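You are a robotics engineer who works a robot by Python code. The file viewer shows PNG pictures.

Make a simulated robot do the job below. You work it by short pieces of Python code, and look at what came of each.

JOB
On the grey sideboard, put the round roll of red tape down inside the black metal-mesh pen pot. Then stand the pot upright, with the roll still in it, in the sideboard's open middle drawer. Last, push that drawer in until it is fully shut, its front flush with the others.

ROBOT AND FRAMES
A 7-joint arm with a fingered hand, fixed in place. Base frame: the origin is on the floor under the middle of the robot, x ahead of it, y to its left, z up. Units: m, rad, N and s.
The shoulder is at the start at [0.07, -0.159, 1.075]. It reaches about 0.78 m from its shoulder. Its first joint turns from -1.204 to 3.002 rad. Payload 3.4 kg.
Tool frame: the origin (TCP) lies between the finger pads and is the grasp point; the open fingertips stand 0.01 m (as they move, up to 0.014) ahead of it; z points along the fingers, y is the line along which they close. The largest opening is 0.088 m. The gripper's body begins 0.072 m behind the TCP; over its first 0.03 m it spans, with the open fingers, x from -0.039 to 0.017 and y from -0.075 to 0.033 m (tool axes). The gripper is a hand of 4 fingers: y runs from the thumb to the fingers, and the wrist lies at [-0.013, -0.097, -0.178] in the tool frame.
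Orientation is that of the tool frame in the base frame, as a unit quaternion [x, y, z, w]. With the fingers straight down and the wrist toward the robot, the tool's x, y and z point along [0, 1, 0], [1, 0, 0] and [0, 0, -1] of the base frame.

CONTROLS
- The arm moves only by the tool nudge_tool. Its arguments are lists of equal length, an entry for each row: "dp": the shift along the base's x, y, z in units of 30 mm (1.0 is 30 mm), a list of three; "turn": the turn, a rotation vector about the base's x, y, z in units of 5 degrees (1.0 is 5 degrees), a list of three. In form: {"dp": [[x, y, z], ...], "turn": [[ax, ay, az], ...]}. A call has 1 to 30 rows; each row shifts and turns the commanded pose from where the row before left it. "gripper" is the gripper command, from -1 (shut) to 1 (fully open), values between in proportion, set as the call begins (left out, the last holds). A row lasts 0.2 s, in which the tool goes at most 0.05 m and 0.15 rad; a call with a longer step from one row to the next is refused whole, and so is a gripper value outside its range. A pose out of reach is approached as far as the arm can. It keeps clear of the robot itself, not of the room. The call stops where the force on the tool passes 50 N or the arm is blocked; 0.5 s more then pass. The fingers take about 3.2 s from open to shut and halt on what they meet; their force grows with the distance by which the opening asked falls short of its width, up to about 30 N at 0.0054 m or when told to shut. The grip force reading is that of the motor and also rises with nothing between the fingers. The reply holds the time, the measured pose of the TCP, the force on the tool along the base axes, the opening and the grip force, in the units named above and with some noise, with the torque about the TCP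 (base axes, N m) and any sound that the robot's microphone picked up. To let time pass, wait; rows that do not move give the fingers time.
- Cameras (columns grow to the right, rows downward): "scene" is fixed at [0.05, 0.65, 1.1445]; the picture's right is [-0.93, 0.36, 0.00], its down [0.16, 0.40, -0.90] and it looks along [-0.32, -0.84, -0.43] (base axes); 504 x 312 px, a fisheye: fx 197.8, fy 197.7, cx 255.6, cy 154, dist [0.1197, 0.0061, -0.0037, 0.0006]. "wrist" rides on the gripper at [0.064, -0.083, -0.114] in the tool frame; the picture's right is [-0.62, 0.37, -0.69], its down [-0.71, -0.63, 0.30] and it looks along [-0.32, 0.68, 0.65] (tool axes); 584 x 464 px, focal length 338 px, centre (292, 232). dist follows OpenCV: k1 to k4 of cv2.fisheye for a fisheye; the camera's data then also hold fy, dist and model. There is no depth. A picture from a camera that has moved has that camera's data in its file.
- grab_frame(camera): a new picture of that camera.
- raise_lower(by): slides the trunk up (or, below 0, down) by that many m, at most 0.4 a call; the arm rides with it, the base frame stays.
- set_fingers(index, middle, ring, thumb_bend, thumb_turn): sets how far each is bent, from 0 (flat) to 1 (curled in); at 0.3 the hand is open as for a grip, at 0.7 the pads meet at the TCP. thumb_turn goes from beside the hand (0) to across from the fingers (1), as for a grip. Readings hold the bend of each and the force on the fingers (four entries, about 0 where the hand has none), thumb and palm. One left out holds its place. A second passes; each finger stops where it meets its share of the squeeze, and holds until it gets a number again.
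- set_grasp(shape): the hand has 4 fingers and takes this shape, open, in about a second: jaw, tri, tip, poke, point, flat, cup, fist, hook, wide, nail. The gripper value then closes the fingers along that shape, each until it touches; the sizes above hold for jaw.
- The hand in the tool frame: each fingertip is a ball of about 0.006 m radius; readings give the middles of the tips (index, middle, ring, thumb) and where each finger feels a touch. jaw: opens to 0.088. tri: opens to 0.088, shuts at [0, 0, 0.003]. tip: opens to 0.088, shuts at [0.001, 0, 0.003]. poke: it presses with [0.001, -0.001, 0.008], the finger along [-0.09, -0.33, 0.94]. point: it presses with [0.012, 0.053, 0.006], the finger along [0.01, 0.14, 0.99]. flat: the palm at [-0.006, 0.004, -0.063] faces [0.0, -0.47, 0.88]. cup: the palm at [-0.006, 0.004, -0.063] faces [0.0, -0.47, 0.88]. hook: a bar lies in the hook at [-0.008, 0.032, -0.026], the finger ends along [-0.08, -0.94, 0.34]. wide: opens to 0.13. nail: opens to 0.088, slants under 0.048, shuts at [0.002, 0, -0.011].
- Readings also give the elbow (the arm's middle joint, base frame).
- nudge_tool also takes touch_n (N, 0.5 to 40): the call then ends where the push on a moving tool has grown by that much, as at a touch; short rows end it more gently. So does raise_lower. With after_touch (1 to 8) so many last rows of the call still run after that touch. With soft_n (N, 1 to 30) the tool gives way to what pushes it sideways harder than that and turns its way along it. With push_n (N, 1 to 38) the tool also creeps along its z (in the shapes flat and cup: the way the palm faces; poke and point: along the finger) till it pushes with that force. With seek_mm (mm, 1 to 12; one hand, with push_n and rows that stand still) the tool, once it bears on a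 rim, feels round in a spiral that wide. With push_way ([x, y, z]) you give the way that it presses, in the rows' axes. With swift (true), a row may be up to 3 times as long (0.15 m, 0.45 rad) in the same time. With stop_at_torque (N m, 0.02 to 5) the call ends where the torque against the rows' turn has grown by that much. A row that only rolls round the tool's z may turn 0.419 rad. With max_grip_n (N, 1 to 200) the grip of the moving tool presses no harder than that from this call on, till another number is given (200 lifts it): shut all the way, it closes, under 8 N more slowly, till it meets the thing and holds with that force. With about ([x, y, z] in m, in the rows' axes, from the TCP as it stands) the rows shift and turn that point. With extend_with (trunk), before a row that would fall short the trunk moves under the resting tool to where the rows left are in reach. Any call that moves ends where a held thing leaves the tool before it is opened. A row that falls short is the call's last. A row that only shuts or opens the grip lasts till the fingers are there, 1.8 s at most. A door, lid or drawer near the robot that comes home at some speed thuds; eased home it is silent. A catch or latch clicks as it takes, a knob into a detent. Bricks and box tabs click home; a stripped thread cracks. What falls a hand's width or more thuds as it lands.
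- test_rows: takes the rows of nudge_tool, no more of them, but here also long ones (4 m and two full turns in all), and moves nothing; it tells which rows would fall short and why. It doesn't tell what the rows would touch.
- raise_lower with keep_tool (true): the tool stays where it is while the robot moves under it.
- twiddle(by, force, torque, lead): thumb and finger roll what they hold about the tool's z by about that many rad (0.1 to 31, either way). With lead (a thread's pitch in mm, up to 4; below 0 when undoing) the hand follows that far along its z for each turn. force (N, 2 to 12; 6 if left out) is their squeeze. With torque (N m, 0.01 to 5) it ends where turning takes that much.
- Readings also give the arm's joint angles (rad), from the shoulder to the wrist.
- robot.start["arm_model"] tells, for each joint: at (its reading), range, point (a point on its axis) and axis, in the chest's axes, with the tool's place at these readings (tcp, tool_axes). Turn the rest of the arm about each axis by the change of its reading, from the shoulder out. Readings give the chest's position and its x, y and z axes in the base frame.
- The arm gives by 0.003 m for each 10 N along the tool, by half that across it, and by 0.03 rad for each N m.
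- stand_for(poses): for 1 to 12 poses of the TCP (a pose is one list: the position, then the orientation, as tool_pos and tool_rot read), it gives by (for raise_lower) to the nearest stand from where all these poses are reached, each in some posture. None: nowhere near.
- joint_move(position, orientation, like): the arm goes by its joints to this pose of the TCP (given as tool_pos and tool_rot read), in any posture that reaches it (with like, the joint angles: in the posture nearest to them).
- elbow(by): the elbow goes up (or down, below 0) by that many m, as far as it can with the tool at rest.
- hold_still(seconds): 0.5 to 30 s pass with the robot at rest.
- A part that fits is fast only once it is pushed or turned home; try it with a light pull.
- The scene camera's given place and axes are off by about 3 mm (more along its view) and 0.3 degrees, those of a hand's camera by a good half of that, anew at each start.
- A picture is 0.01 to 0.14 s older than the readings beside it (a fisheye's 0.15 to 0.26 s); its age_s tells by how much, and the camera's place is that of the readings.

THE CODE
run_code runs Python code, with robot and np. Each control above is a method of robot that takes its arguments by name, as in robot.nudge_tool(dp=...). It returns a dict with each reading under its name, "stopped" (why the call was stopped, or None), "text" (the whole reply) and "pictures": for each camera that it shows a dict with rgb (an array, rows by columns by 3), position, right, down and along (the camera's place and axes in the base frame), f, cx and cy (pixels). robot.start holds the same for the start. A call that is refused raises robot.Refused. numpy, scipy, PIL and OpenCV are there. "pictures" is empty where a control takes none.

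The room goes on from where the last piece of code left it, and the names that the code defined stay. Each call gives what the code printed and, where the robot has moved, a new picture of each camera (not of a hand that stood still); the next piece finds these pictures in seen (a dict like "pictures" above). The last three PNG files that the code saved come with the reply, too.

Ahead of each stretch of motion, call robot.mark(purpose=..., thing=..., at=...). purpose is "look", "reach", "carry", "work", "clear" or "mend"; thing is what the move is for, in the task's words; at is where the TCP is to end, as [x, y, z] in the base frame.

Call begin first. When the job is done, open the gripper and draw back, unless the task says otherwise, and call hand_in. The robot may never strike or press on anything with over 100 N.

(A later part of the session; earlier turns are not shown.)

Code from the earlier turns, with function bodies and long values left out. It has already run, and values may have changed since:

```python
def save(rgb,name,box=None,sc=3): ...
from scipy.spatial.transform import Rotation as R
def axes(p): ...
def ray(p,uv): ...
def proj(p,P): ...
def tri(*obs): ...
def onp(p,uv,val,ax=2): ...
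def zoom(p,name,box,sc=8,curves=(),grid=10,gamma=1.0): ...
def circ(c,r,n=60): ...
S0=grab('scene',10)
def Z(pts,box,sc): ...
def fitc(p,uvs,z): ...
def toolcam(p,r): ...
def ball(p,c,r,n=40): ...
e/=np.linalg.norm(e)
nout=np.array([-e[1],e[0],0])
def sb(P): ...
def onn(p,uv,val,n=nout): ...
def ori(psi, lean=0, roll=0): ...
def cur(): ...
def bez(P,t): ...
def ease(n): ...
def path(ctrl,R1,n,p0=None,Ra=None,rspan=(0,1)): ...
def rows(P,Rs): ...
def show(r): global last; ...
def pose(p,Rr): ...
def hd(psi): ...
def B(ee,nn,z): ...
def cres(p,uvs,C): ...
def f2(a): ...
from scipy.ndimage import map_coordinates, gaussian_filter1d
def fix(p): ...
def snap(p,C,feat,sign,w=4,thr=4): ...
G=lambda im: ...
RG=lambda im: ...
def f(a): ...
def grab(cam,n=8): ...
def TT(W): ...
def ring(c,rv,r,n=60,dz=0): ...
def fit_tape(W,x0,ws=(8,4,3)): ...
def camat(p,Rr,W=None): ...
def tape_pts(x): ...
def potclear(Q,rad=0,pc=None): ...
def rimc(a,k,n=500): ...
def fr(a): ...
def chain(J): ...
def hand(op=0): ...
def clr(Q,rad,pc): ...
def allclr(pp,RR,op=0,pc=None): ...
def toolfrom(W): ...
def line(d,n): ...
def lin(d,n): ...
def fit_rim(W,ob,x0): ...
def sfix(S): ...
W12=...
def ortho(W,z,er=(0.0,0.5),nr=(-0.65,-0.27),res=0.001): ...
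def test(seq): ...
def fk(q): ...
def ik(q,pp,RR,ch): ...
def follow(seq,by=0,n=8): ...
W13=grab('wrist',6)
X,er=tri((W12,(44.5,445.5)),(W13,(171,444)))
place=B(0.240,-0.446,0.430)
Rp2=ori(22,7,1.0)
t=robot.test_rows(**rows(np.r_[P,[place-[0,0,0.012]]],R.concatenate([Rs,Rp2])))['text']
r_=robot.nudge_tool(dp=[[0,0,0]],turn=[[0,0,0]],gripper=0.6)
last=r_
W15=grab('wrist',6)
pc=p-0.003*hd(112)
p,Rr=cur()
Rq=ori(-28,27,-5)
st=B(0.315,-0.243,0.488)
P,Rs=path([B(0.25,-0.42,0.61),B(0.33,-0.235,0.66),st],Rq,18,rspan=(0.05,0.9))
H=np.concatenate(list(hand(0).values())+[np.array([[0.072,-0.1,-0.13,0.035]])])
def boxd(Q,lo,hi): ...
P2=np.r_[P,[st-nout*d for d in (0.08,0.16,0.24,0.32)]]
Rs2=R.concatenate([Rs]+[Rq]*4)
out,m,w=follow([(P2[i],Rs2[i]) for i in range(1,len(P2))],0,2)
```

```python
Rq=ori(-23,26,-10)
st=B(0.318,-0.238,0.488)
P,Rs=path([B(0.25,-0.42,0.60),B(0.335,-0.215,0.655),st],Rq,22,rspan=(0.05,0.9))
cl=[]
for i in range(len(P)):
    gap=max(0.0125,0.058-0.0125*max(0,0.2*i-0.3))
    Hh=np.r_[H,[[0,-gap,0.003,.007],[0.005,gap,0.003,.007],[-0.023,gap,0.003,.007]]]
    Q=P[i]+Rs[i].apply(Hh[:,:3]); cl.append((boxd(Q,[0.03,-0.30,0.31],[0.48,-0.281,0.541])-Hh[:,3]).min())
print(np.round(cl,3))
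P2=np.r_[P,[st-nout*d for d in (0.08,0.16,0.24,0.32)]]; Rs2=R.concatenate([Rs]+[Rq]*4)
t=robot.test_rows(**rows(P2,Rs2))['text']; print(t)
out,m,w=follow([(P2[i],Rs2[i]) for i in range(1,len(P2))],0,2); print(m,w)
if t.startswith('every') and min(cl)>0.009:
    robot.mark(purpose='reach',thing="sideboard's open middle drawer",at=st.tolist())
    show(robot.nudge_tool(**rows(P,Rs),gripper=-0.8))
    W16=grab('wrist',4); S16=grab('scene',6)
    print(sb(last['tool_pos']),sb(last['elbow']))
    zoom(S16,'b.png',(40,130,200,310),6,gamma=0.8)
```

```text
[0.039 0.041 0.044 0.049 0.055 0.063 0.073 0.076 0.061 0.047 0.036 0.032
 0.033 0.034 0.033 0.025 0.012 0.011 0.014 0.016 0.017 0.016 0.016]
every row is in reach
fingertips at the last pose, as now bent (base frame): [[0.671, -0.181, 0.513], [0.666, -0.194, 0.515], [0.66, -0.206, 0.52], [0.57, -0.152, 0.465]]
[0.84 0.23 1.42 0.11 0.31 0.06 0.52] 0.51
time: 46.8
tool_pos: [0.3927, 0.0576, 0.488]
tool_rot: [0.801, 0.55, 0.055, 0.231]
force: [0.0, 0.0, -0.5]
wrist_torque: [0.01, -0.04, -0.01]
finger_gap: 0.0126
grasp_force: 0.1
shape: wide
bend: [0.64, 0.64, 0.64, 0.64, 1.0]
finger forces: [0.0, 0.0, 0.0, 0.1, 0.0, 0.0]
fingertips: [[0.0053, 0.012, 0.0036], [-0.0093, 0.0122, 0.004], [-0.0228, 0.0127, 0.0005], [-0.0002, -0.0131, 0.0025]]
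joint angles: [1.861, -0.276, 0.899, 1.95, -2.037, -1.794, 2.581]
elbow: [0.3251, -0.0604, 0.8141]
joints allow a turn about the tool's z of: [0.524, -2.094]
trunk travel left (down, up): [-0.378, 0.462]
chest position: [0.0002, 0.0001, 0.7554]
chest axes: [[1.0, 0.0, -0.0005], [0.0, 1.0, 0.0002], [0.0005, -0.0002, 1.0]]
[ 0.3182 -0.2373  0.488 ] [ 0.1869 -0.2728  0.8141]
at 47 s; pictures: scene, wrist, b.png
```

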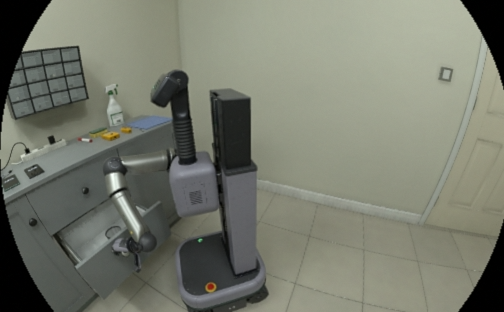

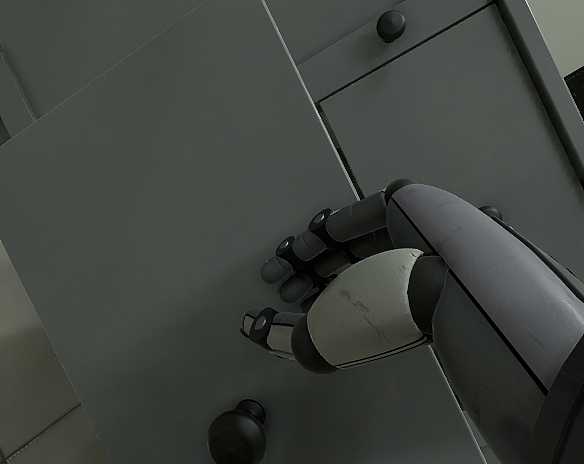

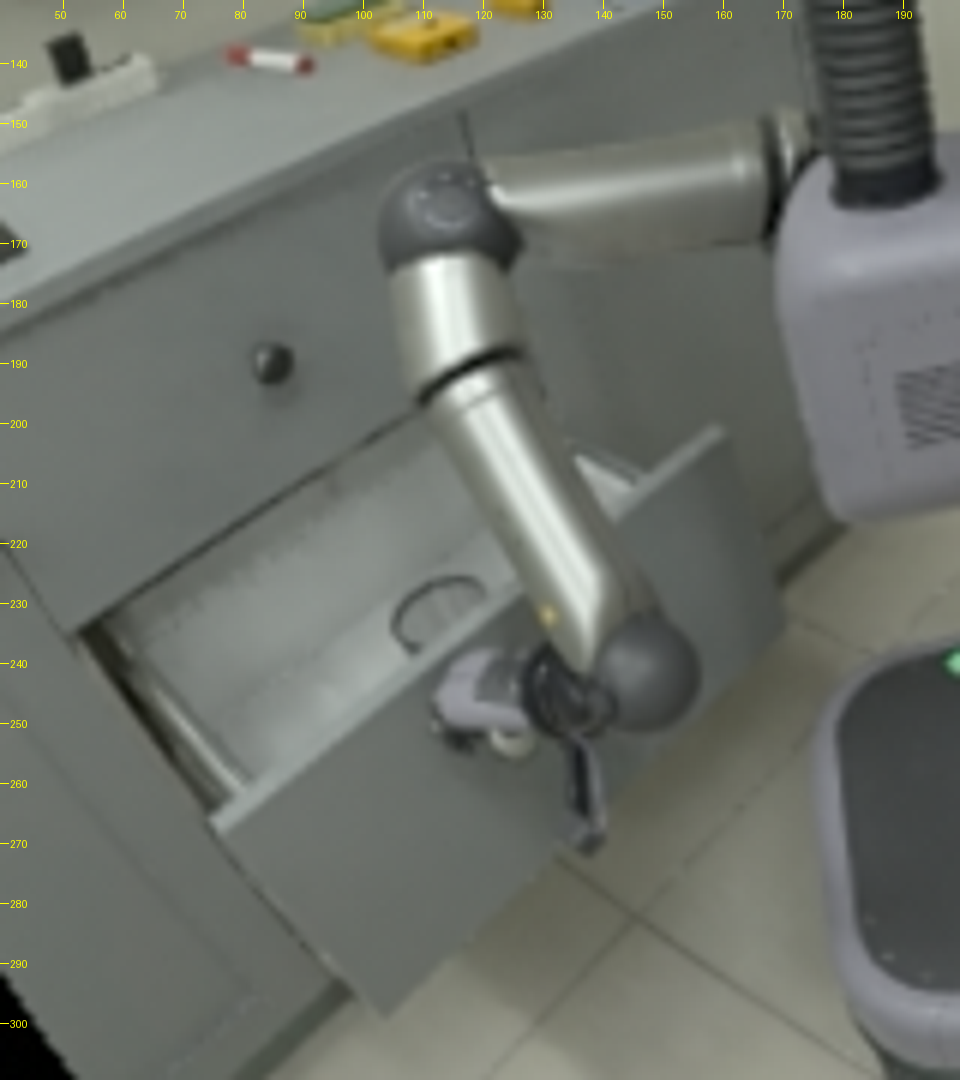

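```python
robot.mark(purpose='work',thing="sideboard's open middle drawer",at=B(0.318,-0.543,0.488).tolist())
steps=np.r_[[0.003],[0.005]*5,0.005+0.012*np.sin(np.linspace(0,np.pi,22)[1:-1]),[0.004]]
steps[6:-1]*=(0.272-steps[:6].sum()-steps[-1])/steps[6:-1].sum()
print(steps.round(4),steps.sum(),len(steps))
rw=dict(dp=(np.outer(steps,-nout)/0.03).round(5).tolist(),turn=[[0,0,0]]*len(steps))
t=robot.test_rows(**rw)['text']; print(t)
if t.startswith('every'):
    show(robot.nudge_tool(**rw))
    W17=grab('wrist',6); S17=grab('scene',6)
    print(sb(last['tool_pos']),sb(last['elbow']),np.array(last['force'])@nout)
    zoom(S17,'b.png',(20,130,200,310),6,gamma=0.8)
```

```text
[0.003  0.005  0.005  0.005  0.005  0.005  0.0063 0.0079 0.0094 0.0108
 0.0121 0.0133 0.0142 0.0149 0.0154 0.0157 0.0157 0.0154 0.0149 0.0142
 0.0133 0.0121 0.0108 0.0094 0.0079 0.0063 0.004 ] 0.27199999999999996 27
every row is in reach
fingertips at the last pose, as now bent (base frame): [[0.6, -0.136, 0.489], [0.595, -0.149, 0.491], [0.589, -0.16, 0.497], [0.576, -0.133, 0.48]]
time: 52.6
tool_pos: [0.5857, -0.1339, 0.4879]
tool_rot: [0.801, 0.55, 0.055, 0.231]
force: [-2.2, 2.0, -0.9]
wrist_torque: [-0.01, -0.06, -0.06]
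finger_gap: 0.0127
grasp_force: 0.0
shape: wide
bend: [0.64, 0.64, 0.64, 0.64, 1.0]
finger forces: [0.0, 0.1, 3.2, 0.0, 0.1, 0.0]
fingertips: [[0.0053, 0.012, 0.0036], [-0.0093, 0.0122, 0.004], [-0.0228, 0.0127, 0.0005], [-0.0002, -0.0131, 0.0025]]
touch: [-, -, [-0.0269, 0.0295, -0.0063], -]
joint angles: [1.984, 0.197, 0.482, 1.768, -2.424, -1.19, 2.321]
elbow: [0.3332, -0.2001, 0.8425]
joints allow a turn about the tool's z of: [1.571, -3.665]
trunk travel left (down, up): [-0.378, 0.462]
chest position: [0.0004, -0.0015, 0.7547]
chest axes: [[1.0, -0.0001, -0.0007], [0.0001, 1.0, 0.0006], [0.0007, -0.0006, 1.0]]
[ 0.319  -0.5091  0.4879] [ 0.0937 -0.3772  0.8425] 2.9699864606228292
at 53 s; pictures: scene, wrist, b.png
```

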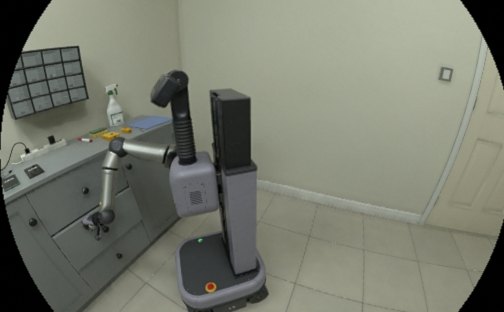

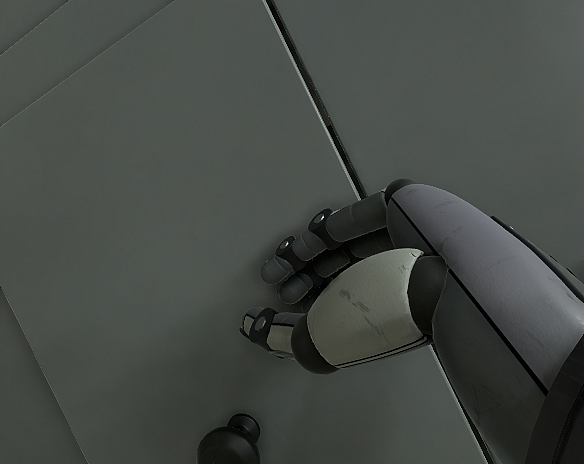

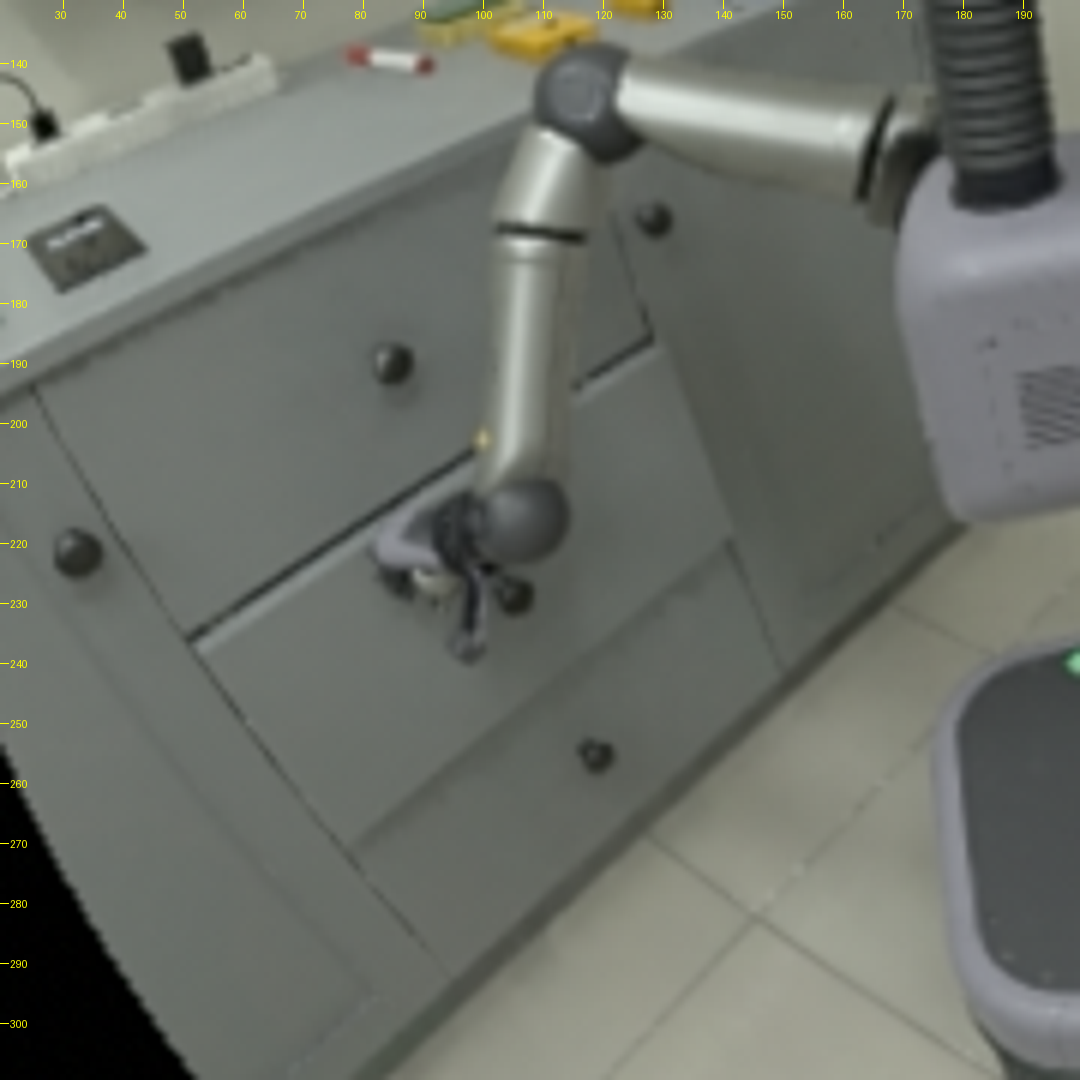

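```python
p,Rr=cur(); print(sb(p+Rr.apply([-0.0269,0.0295,-0.0063])))
steps=np.r_[[0.004]*3,[0.003],[0.002]*10]
show(robot.nudge_tool(dp=(np.outer(steps,-nout)/0.03).round(5).tolist(),turn=[[0,0,0]]*len(steps),touch_n=7))
W18=grab('wrist',6); S18=grab('scene',8)
print(sb(last['tool_pos']),np.array(last['force'])@nout)
zoom(S18,'b.png',(20,130,200,310),6,gamma=0.8)
zoom(W18,'a.png',(0,0,584,464),2,gamma=0.7,grid=20)
```

```text
[ 0.306  -0.5399  0.5106]
time: 55.5
tool_pos: [0.6022, -0.1536, 0.4868]
tool_rot: [0.8, 0.549, 0.055, 0.234]
force: [-5.4, 3.1, 0.2]
wrist_torque: [-0.07, -0.15, -0.11]
finger_gap: 0.0126
grasp_force: 0.1
shape: wide
bend: [0.64, 0.64, 0.66, 0.64, 1.0]
finger forces: [0.1, 0.0, 5.2, 0.1, 0.0, 0.1]
fingertips: [[0.0053, 0.012, 0.0036], [-0.0093, 0.013, 0.003], [-0.0222, 0.0103, -0.0001], [-0.0007, -0.0134, 0.0031]]
touch: [-, -, [-0.026, 0.0267, -0.0067], -]
joint angles: [1.977, 0.22, 0.456, 1.705, -2.442, -1.127, 2.295]
elbow: [0.3331, -0.208, 0.8392]
joints allow a turn about the tool's z of: [1.745, -4.014]
trunk travel left (down, up): [-0.378, 0.462]
chest position: [-0.0, -0.0014, 0.7547]
chest axes: [[1.0, -0.0002, -0.0002], [0.0002, 1.0, 0.0005], [0.0002, -0.0005, 1.0]]
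heard: click
stopped in row 12: the force on the tool changed by as much as was asked; the commanded pose now lies on the row's line, as far along as the tool got
[ 0.3167 -0.5347  0.4868] 6.012008082481933
at 55 s; pictures: scene, wrist, b.png, a.png
```

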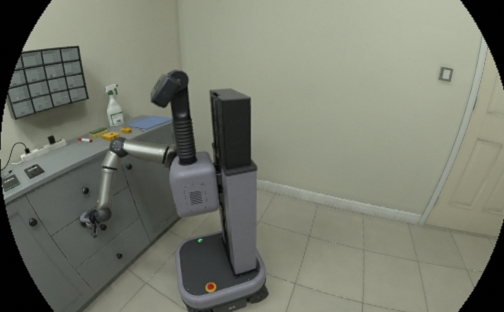

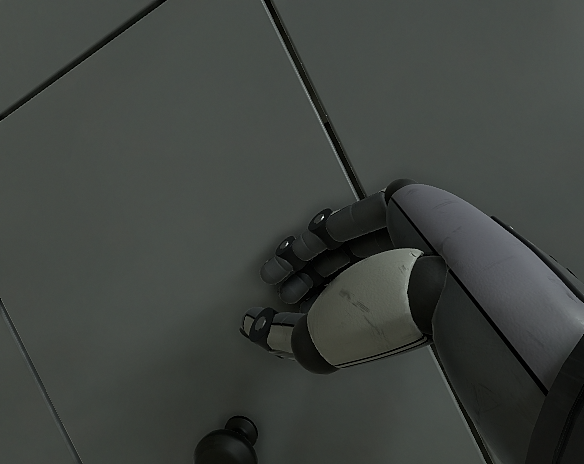

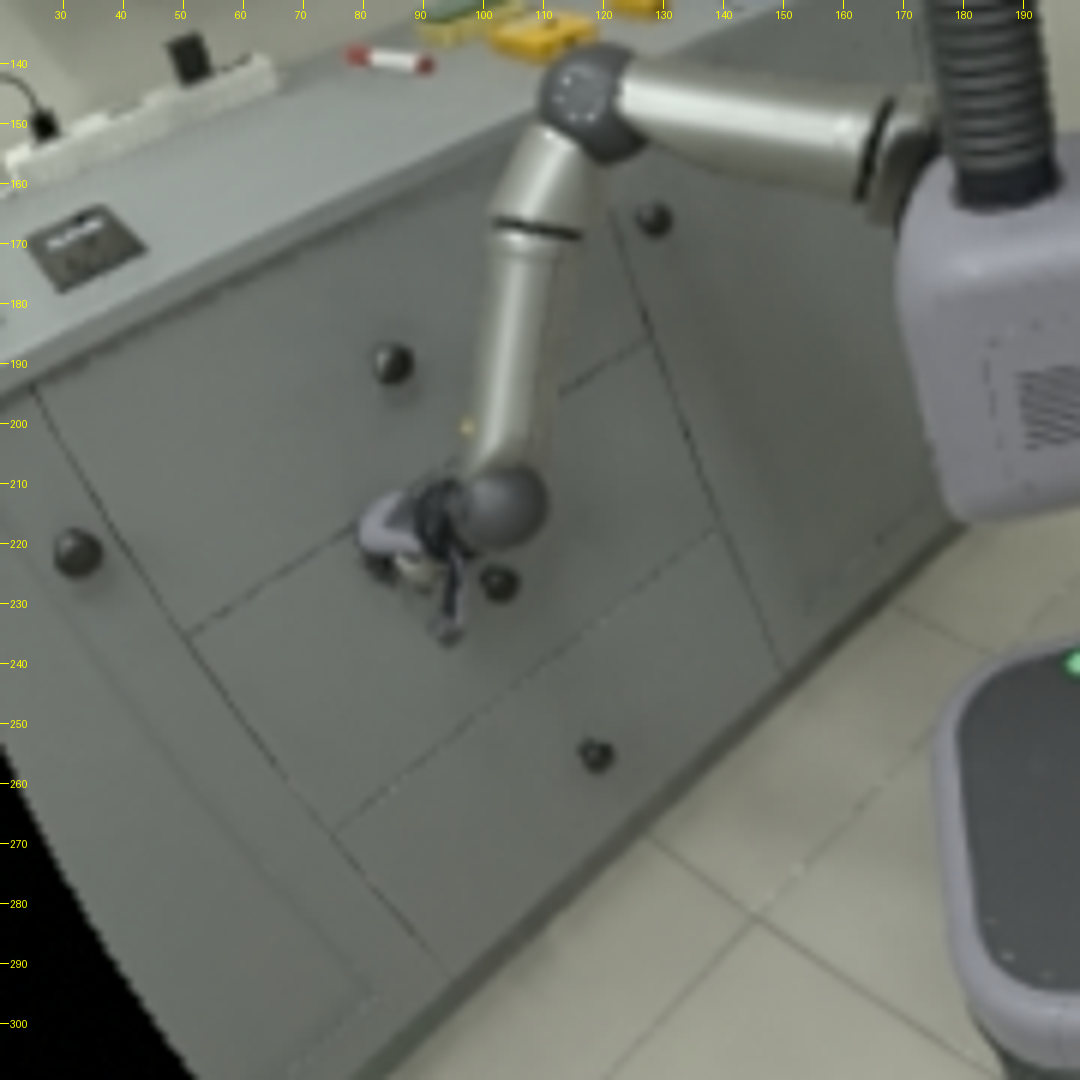

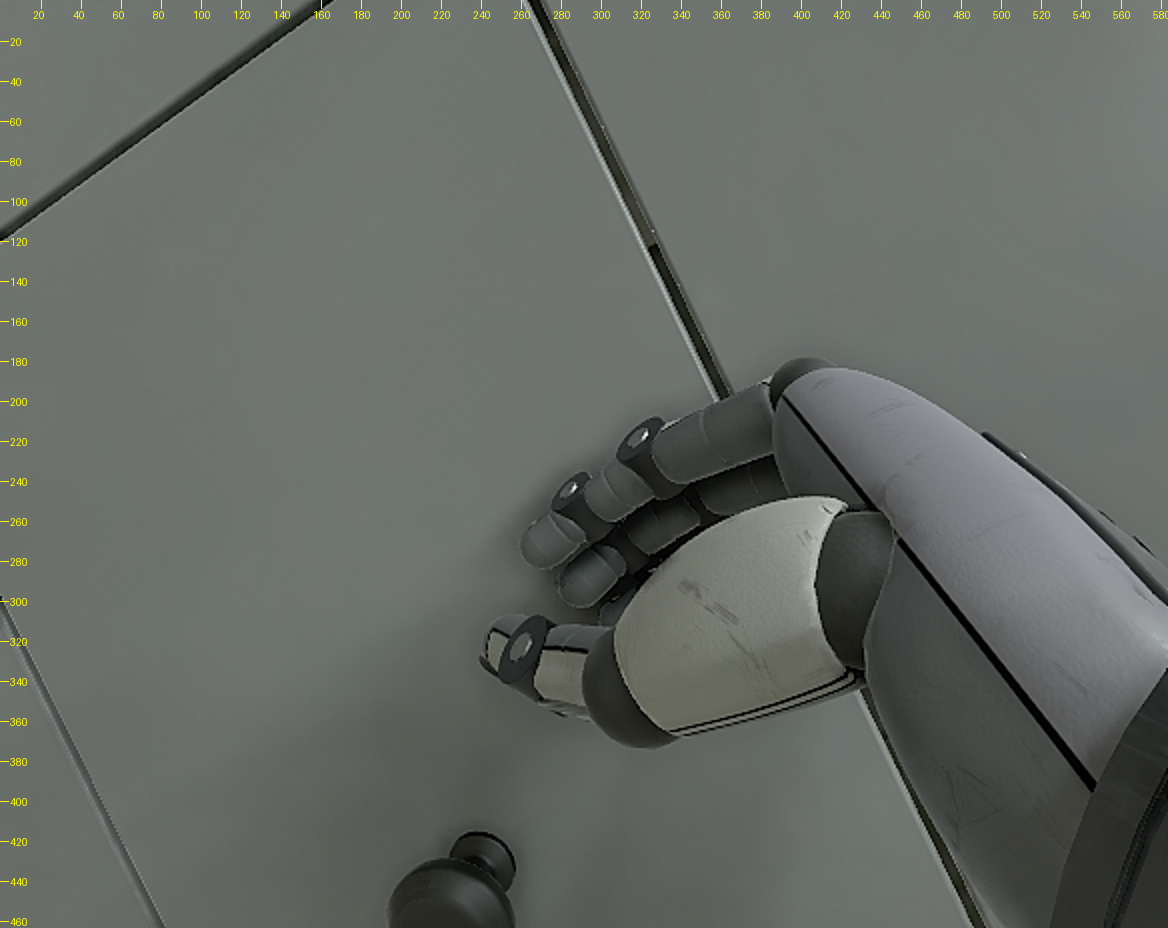

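```python
def prof(W,ee,z0,z1,nn=-0.5635):
    zs=np.arange(z0,z1,0.0001); out=[]
    for e_ in np.linspace(ee-0.006,ee+0.006,25):
        uv=proj(W,np.array([B(e_,nn,z) for z in zs])); out.append(map_coordinates(W['rgb'].mean(2),[uv[:,1],uv[:,0]],order=1))
    return zs,np.mean(out,0)
print(sb(onn(W18,(40,380),-0.5635)),sb(onn(W18,(300,70),-0.5635)))
for uv in [(40,380),(300,70)]:
    c=sb(onn(W18,uv,-0.5635)); zs,v=prof(W18,c[0],c[2]-0.007,c[2]+0.007)
    print([(round(z*1000,1),int(x)) for z,x in zip(zs[::5].tolist(),v[::5])])
p,Rr=cur(); print(sb(p+Rr.apply([-0.026,0.0267,-0.0067])))
zoom(W18,'a.png',(10,350,80,420),10,gamma=0.6); zoom(W18,'b.png',(265,35,335,105),10,gamma=0.6)
```

```text
[ 0.3226 -0.5635  0.3023] [ 0.4102 -0.5635  0.5409]
[(295.3, 72), (295.8, 72), (296.3, 71), (296.8, 70), (297.3, 71), (297.8, 75), (298.3, 76), (298.8, 78), (299.3, 82), (299.8, 72), (300.3, 59), (300.8, 51), (301.3, 47), (301.8, 45), (302.3, 44), (302.8, 55), (303.3, 74), (303.8, 76), (304.3, 72), (304.8, 72), (305.3, 72), (305.8, 72), (306.3, 72), (306.8, 72), (307.3, 72), (307.8, 72), (308.3, 72), (308.8, 72), (309.3, 72)]
[(533.9, 79), (534.4, 79), (534.9, 79), (535.4, 79), (535.9, 79), (536.4, 79), (536.9, 79), (537.4, 77), (537.9, 78), (538.4, 104), (538.9, 130), (539.4, 92), (539.9, 26), (540.4, 20), (540.9, 24), (541.4, 23), (541.9, 20), (542.4, 52), (542.9, 46), (543.4, 53), (543.9, 74), (544.4, 80), (544.9, 79), (545.4, 79), (545.9, 79), (546.4, 79), (546.9, 79), (547.4, 79), (547.9, 79)]
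[ 0.3034 -0.5626  0.5087]
at 55 s; pictures: a.png, b.png
```

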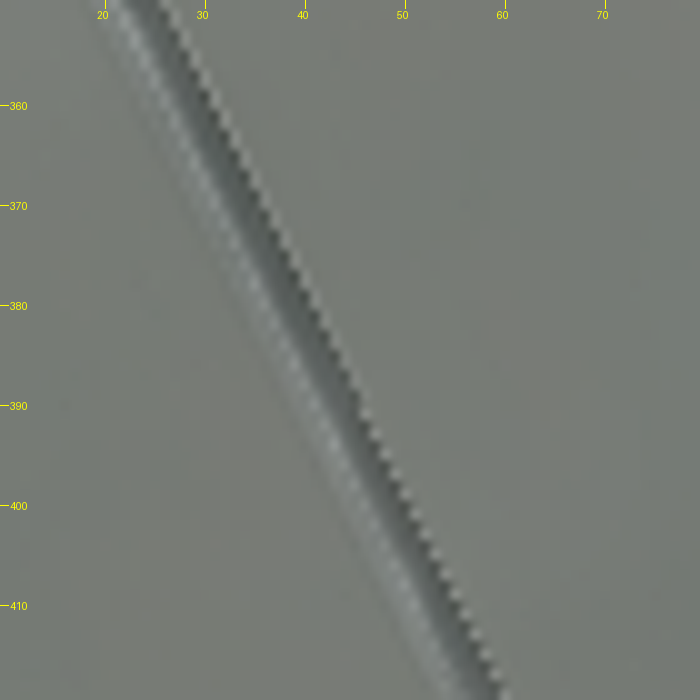

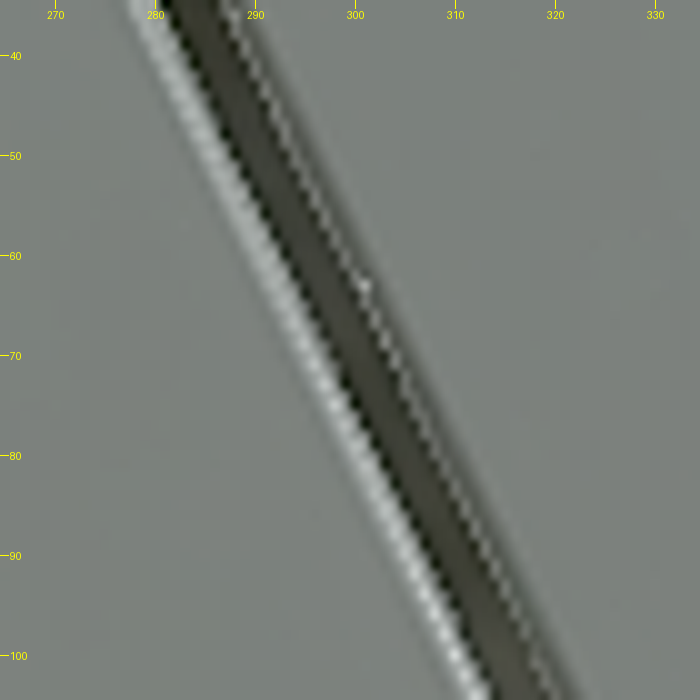

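```python
p,Rr=cur()
end=p+0.16*nout+[0,0,0.05]
robot.mark(purpose='clear',thing="sideboard's middle drawer",at=end.tolist())
last=robot.nudge_tool(**line(0.03*nout,3))
rw=line(0.13*nout+np.array([0,0,0.05]),16)
t=robot.test_rows(**rw)['text']; print(t)
if t.startswith('every'): show(robot.nudge_tool(**rw,gripper=1))
W19=grab('wrist',6); S19=grab('scene',10)
zoom(S19,'a.png',(0,70,200,312),5,gamma=0.8,grid=20)
d=dict(S19); d['rgb']=np.clip(np.abs(S19['rgb']-S0['rgb'])*4,0,255); zoom(d,'b.png',(0,70,200,312),4,grid=20)
for z in (0.301,0.541):
    zs,v=prof(W19,0.42,z-0.009,z+0.009); print([(round(z*1000,1),int(x)) for z,x in zip(zs[::6].tolist(),v[::6])])
```

```text
every row is in reach
fingertips at the last pose, as now bent (base frame): [[0.504, -0.04, 0.539], [0.499, -0.053, 0.542], [0.494, -0.065, 0.546], [0.48, -0.037, 0.53]]
time: 60.1
tool_pos: [0.4904, -0.0389, 0.5379]
tool_rot: [0.8, 0.55, 0.054, 0.232]
force: [0.1, -0.2, -0.4]
wrist_torque: [-0.02, 0.01, 0.02]
finger_gap: 0.1297
grasp_force: 0.0
shape: wide
bend: [0.13, 0.15, 0.12, 0.0, 1.0]
finger forces: [0.0, 0.0, 0.0, 0.0, 0.0, 0.0]
fingertips: [[0.0054, 0.069, -0.0128], [-0.0097, 0.0706, -0.011], [-0.0224, 0.071, -0.0155], [0.0005, -0.0711, -0.013]]
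joint angles: [2.122, 0.044, 0.721, 2.047, -2.164, -1.485, 2.398]
elbow: [0.3193, -0.1521, 0.8807]
joints allow a turn about the tool's z of: [1.047, -2.793]
trunk travel left (down, up): [-0.378, 0.462]
chest position: [0.0004, -0.0014, 0.7546]
chest axes: [[1.0, 0.0, -0.0006], [0.0, 1.0, 0.0005], [0.0006, -0.0005, 1.0]]
[(292.0, 73), (292.6, 73), (293.2, 73), (293.8, 72), (294.4, 72), (295.0, 72), (295.6, 72), (296.2, 72), (296.8, 72), (297.4, 71), (298.0, 70), (298.6, 70), (299.2, 74), (299.8, 82), (300.4, 89), (301.0, 87), (301.6, 72), (302.2, 51), (302.8, 38), (303.4, 36), (304.0, 41), (304.6, 57), (305.2, 71), (305.8, 77), (306.4, 76), (307.0, 75), (307.6, 74), (308.2, 74), (308.8, 73), (309.4, 73), (310.0, 73)]
[(532.0, 78), (532.6, 78), (533.2, 78), (533.8, 77), (534.4, 78), (535.0, 78), (535.6, 78), (536.2, 76), (536.8, 75), (537.4, 88), (538.0, 115), (538.6, 111), (539.2, 67), (539.8, 45), (540.4, 47), (541.0, 43), (541.6, 37), (542.2, 45), (542.8, 60), (543.4, 74), (544.0, 79), (544.6, 78), (545.2, 77), (545.8, 77), (546.4, 77), (547.0, 77), (547.6, 77), (548.2, 77), (548.8, 77), (549.4, 77), (550.0, 77)]
at 60 s; pictures: scene, wrist, a.png, b.png
```

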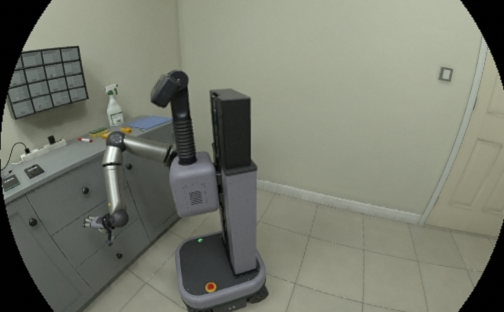

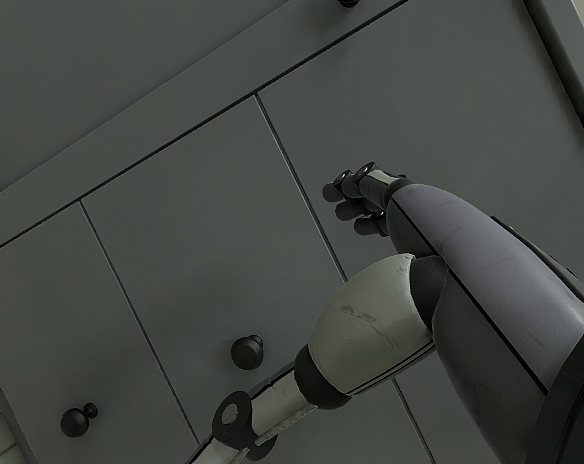

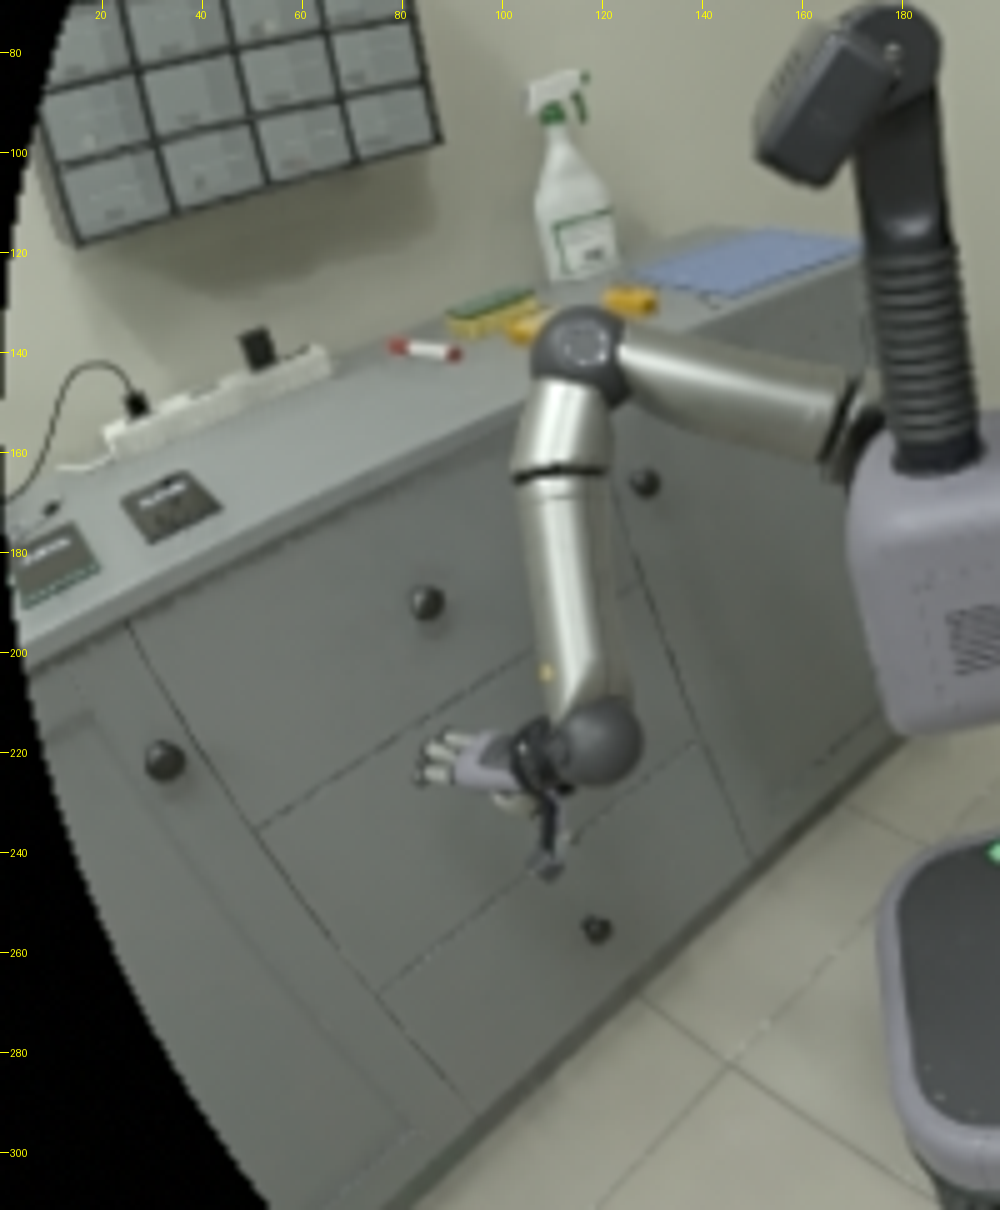

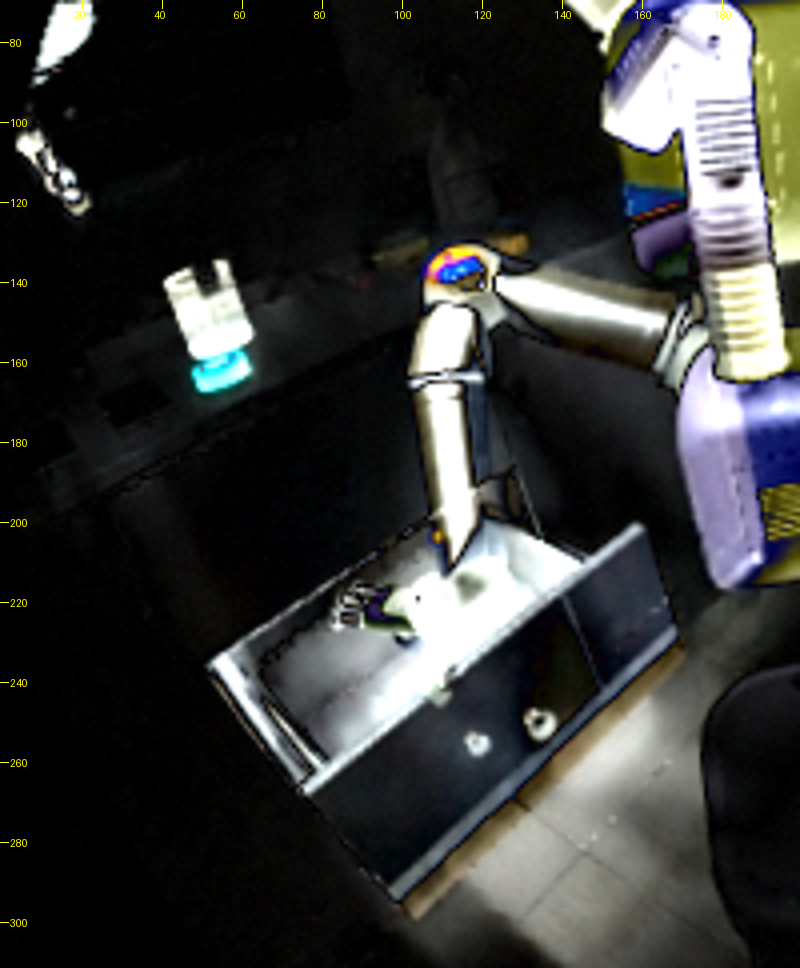

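Request:
hand_in()

```text
Handed in.
```

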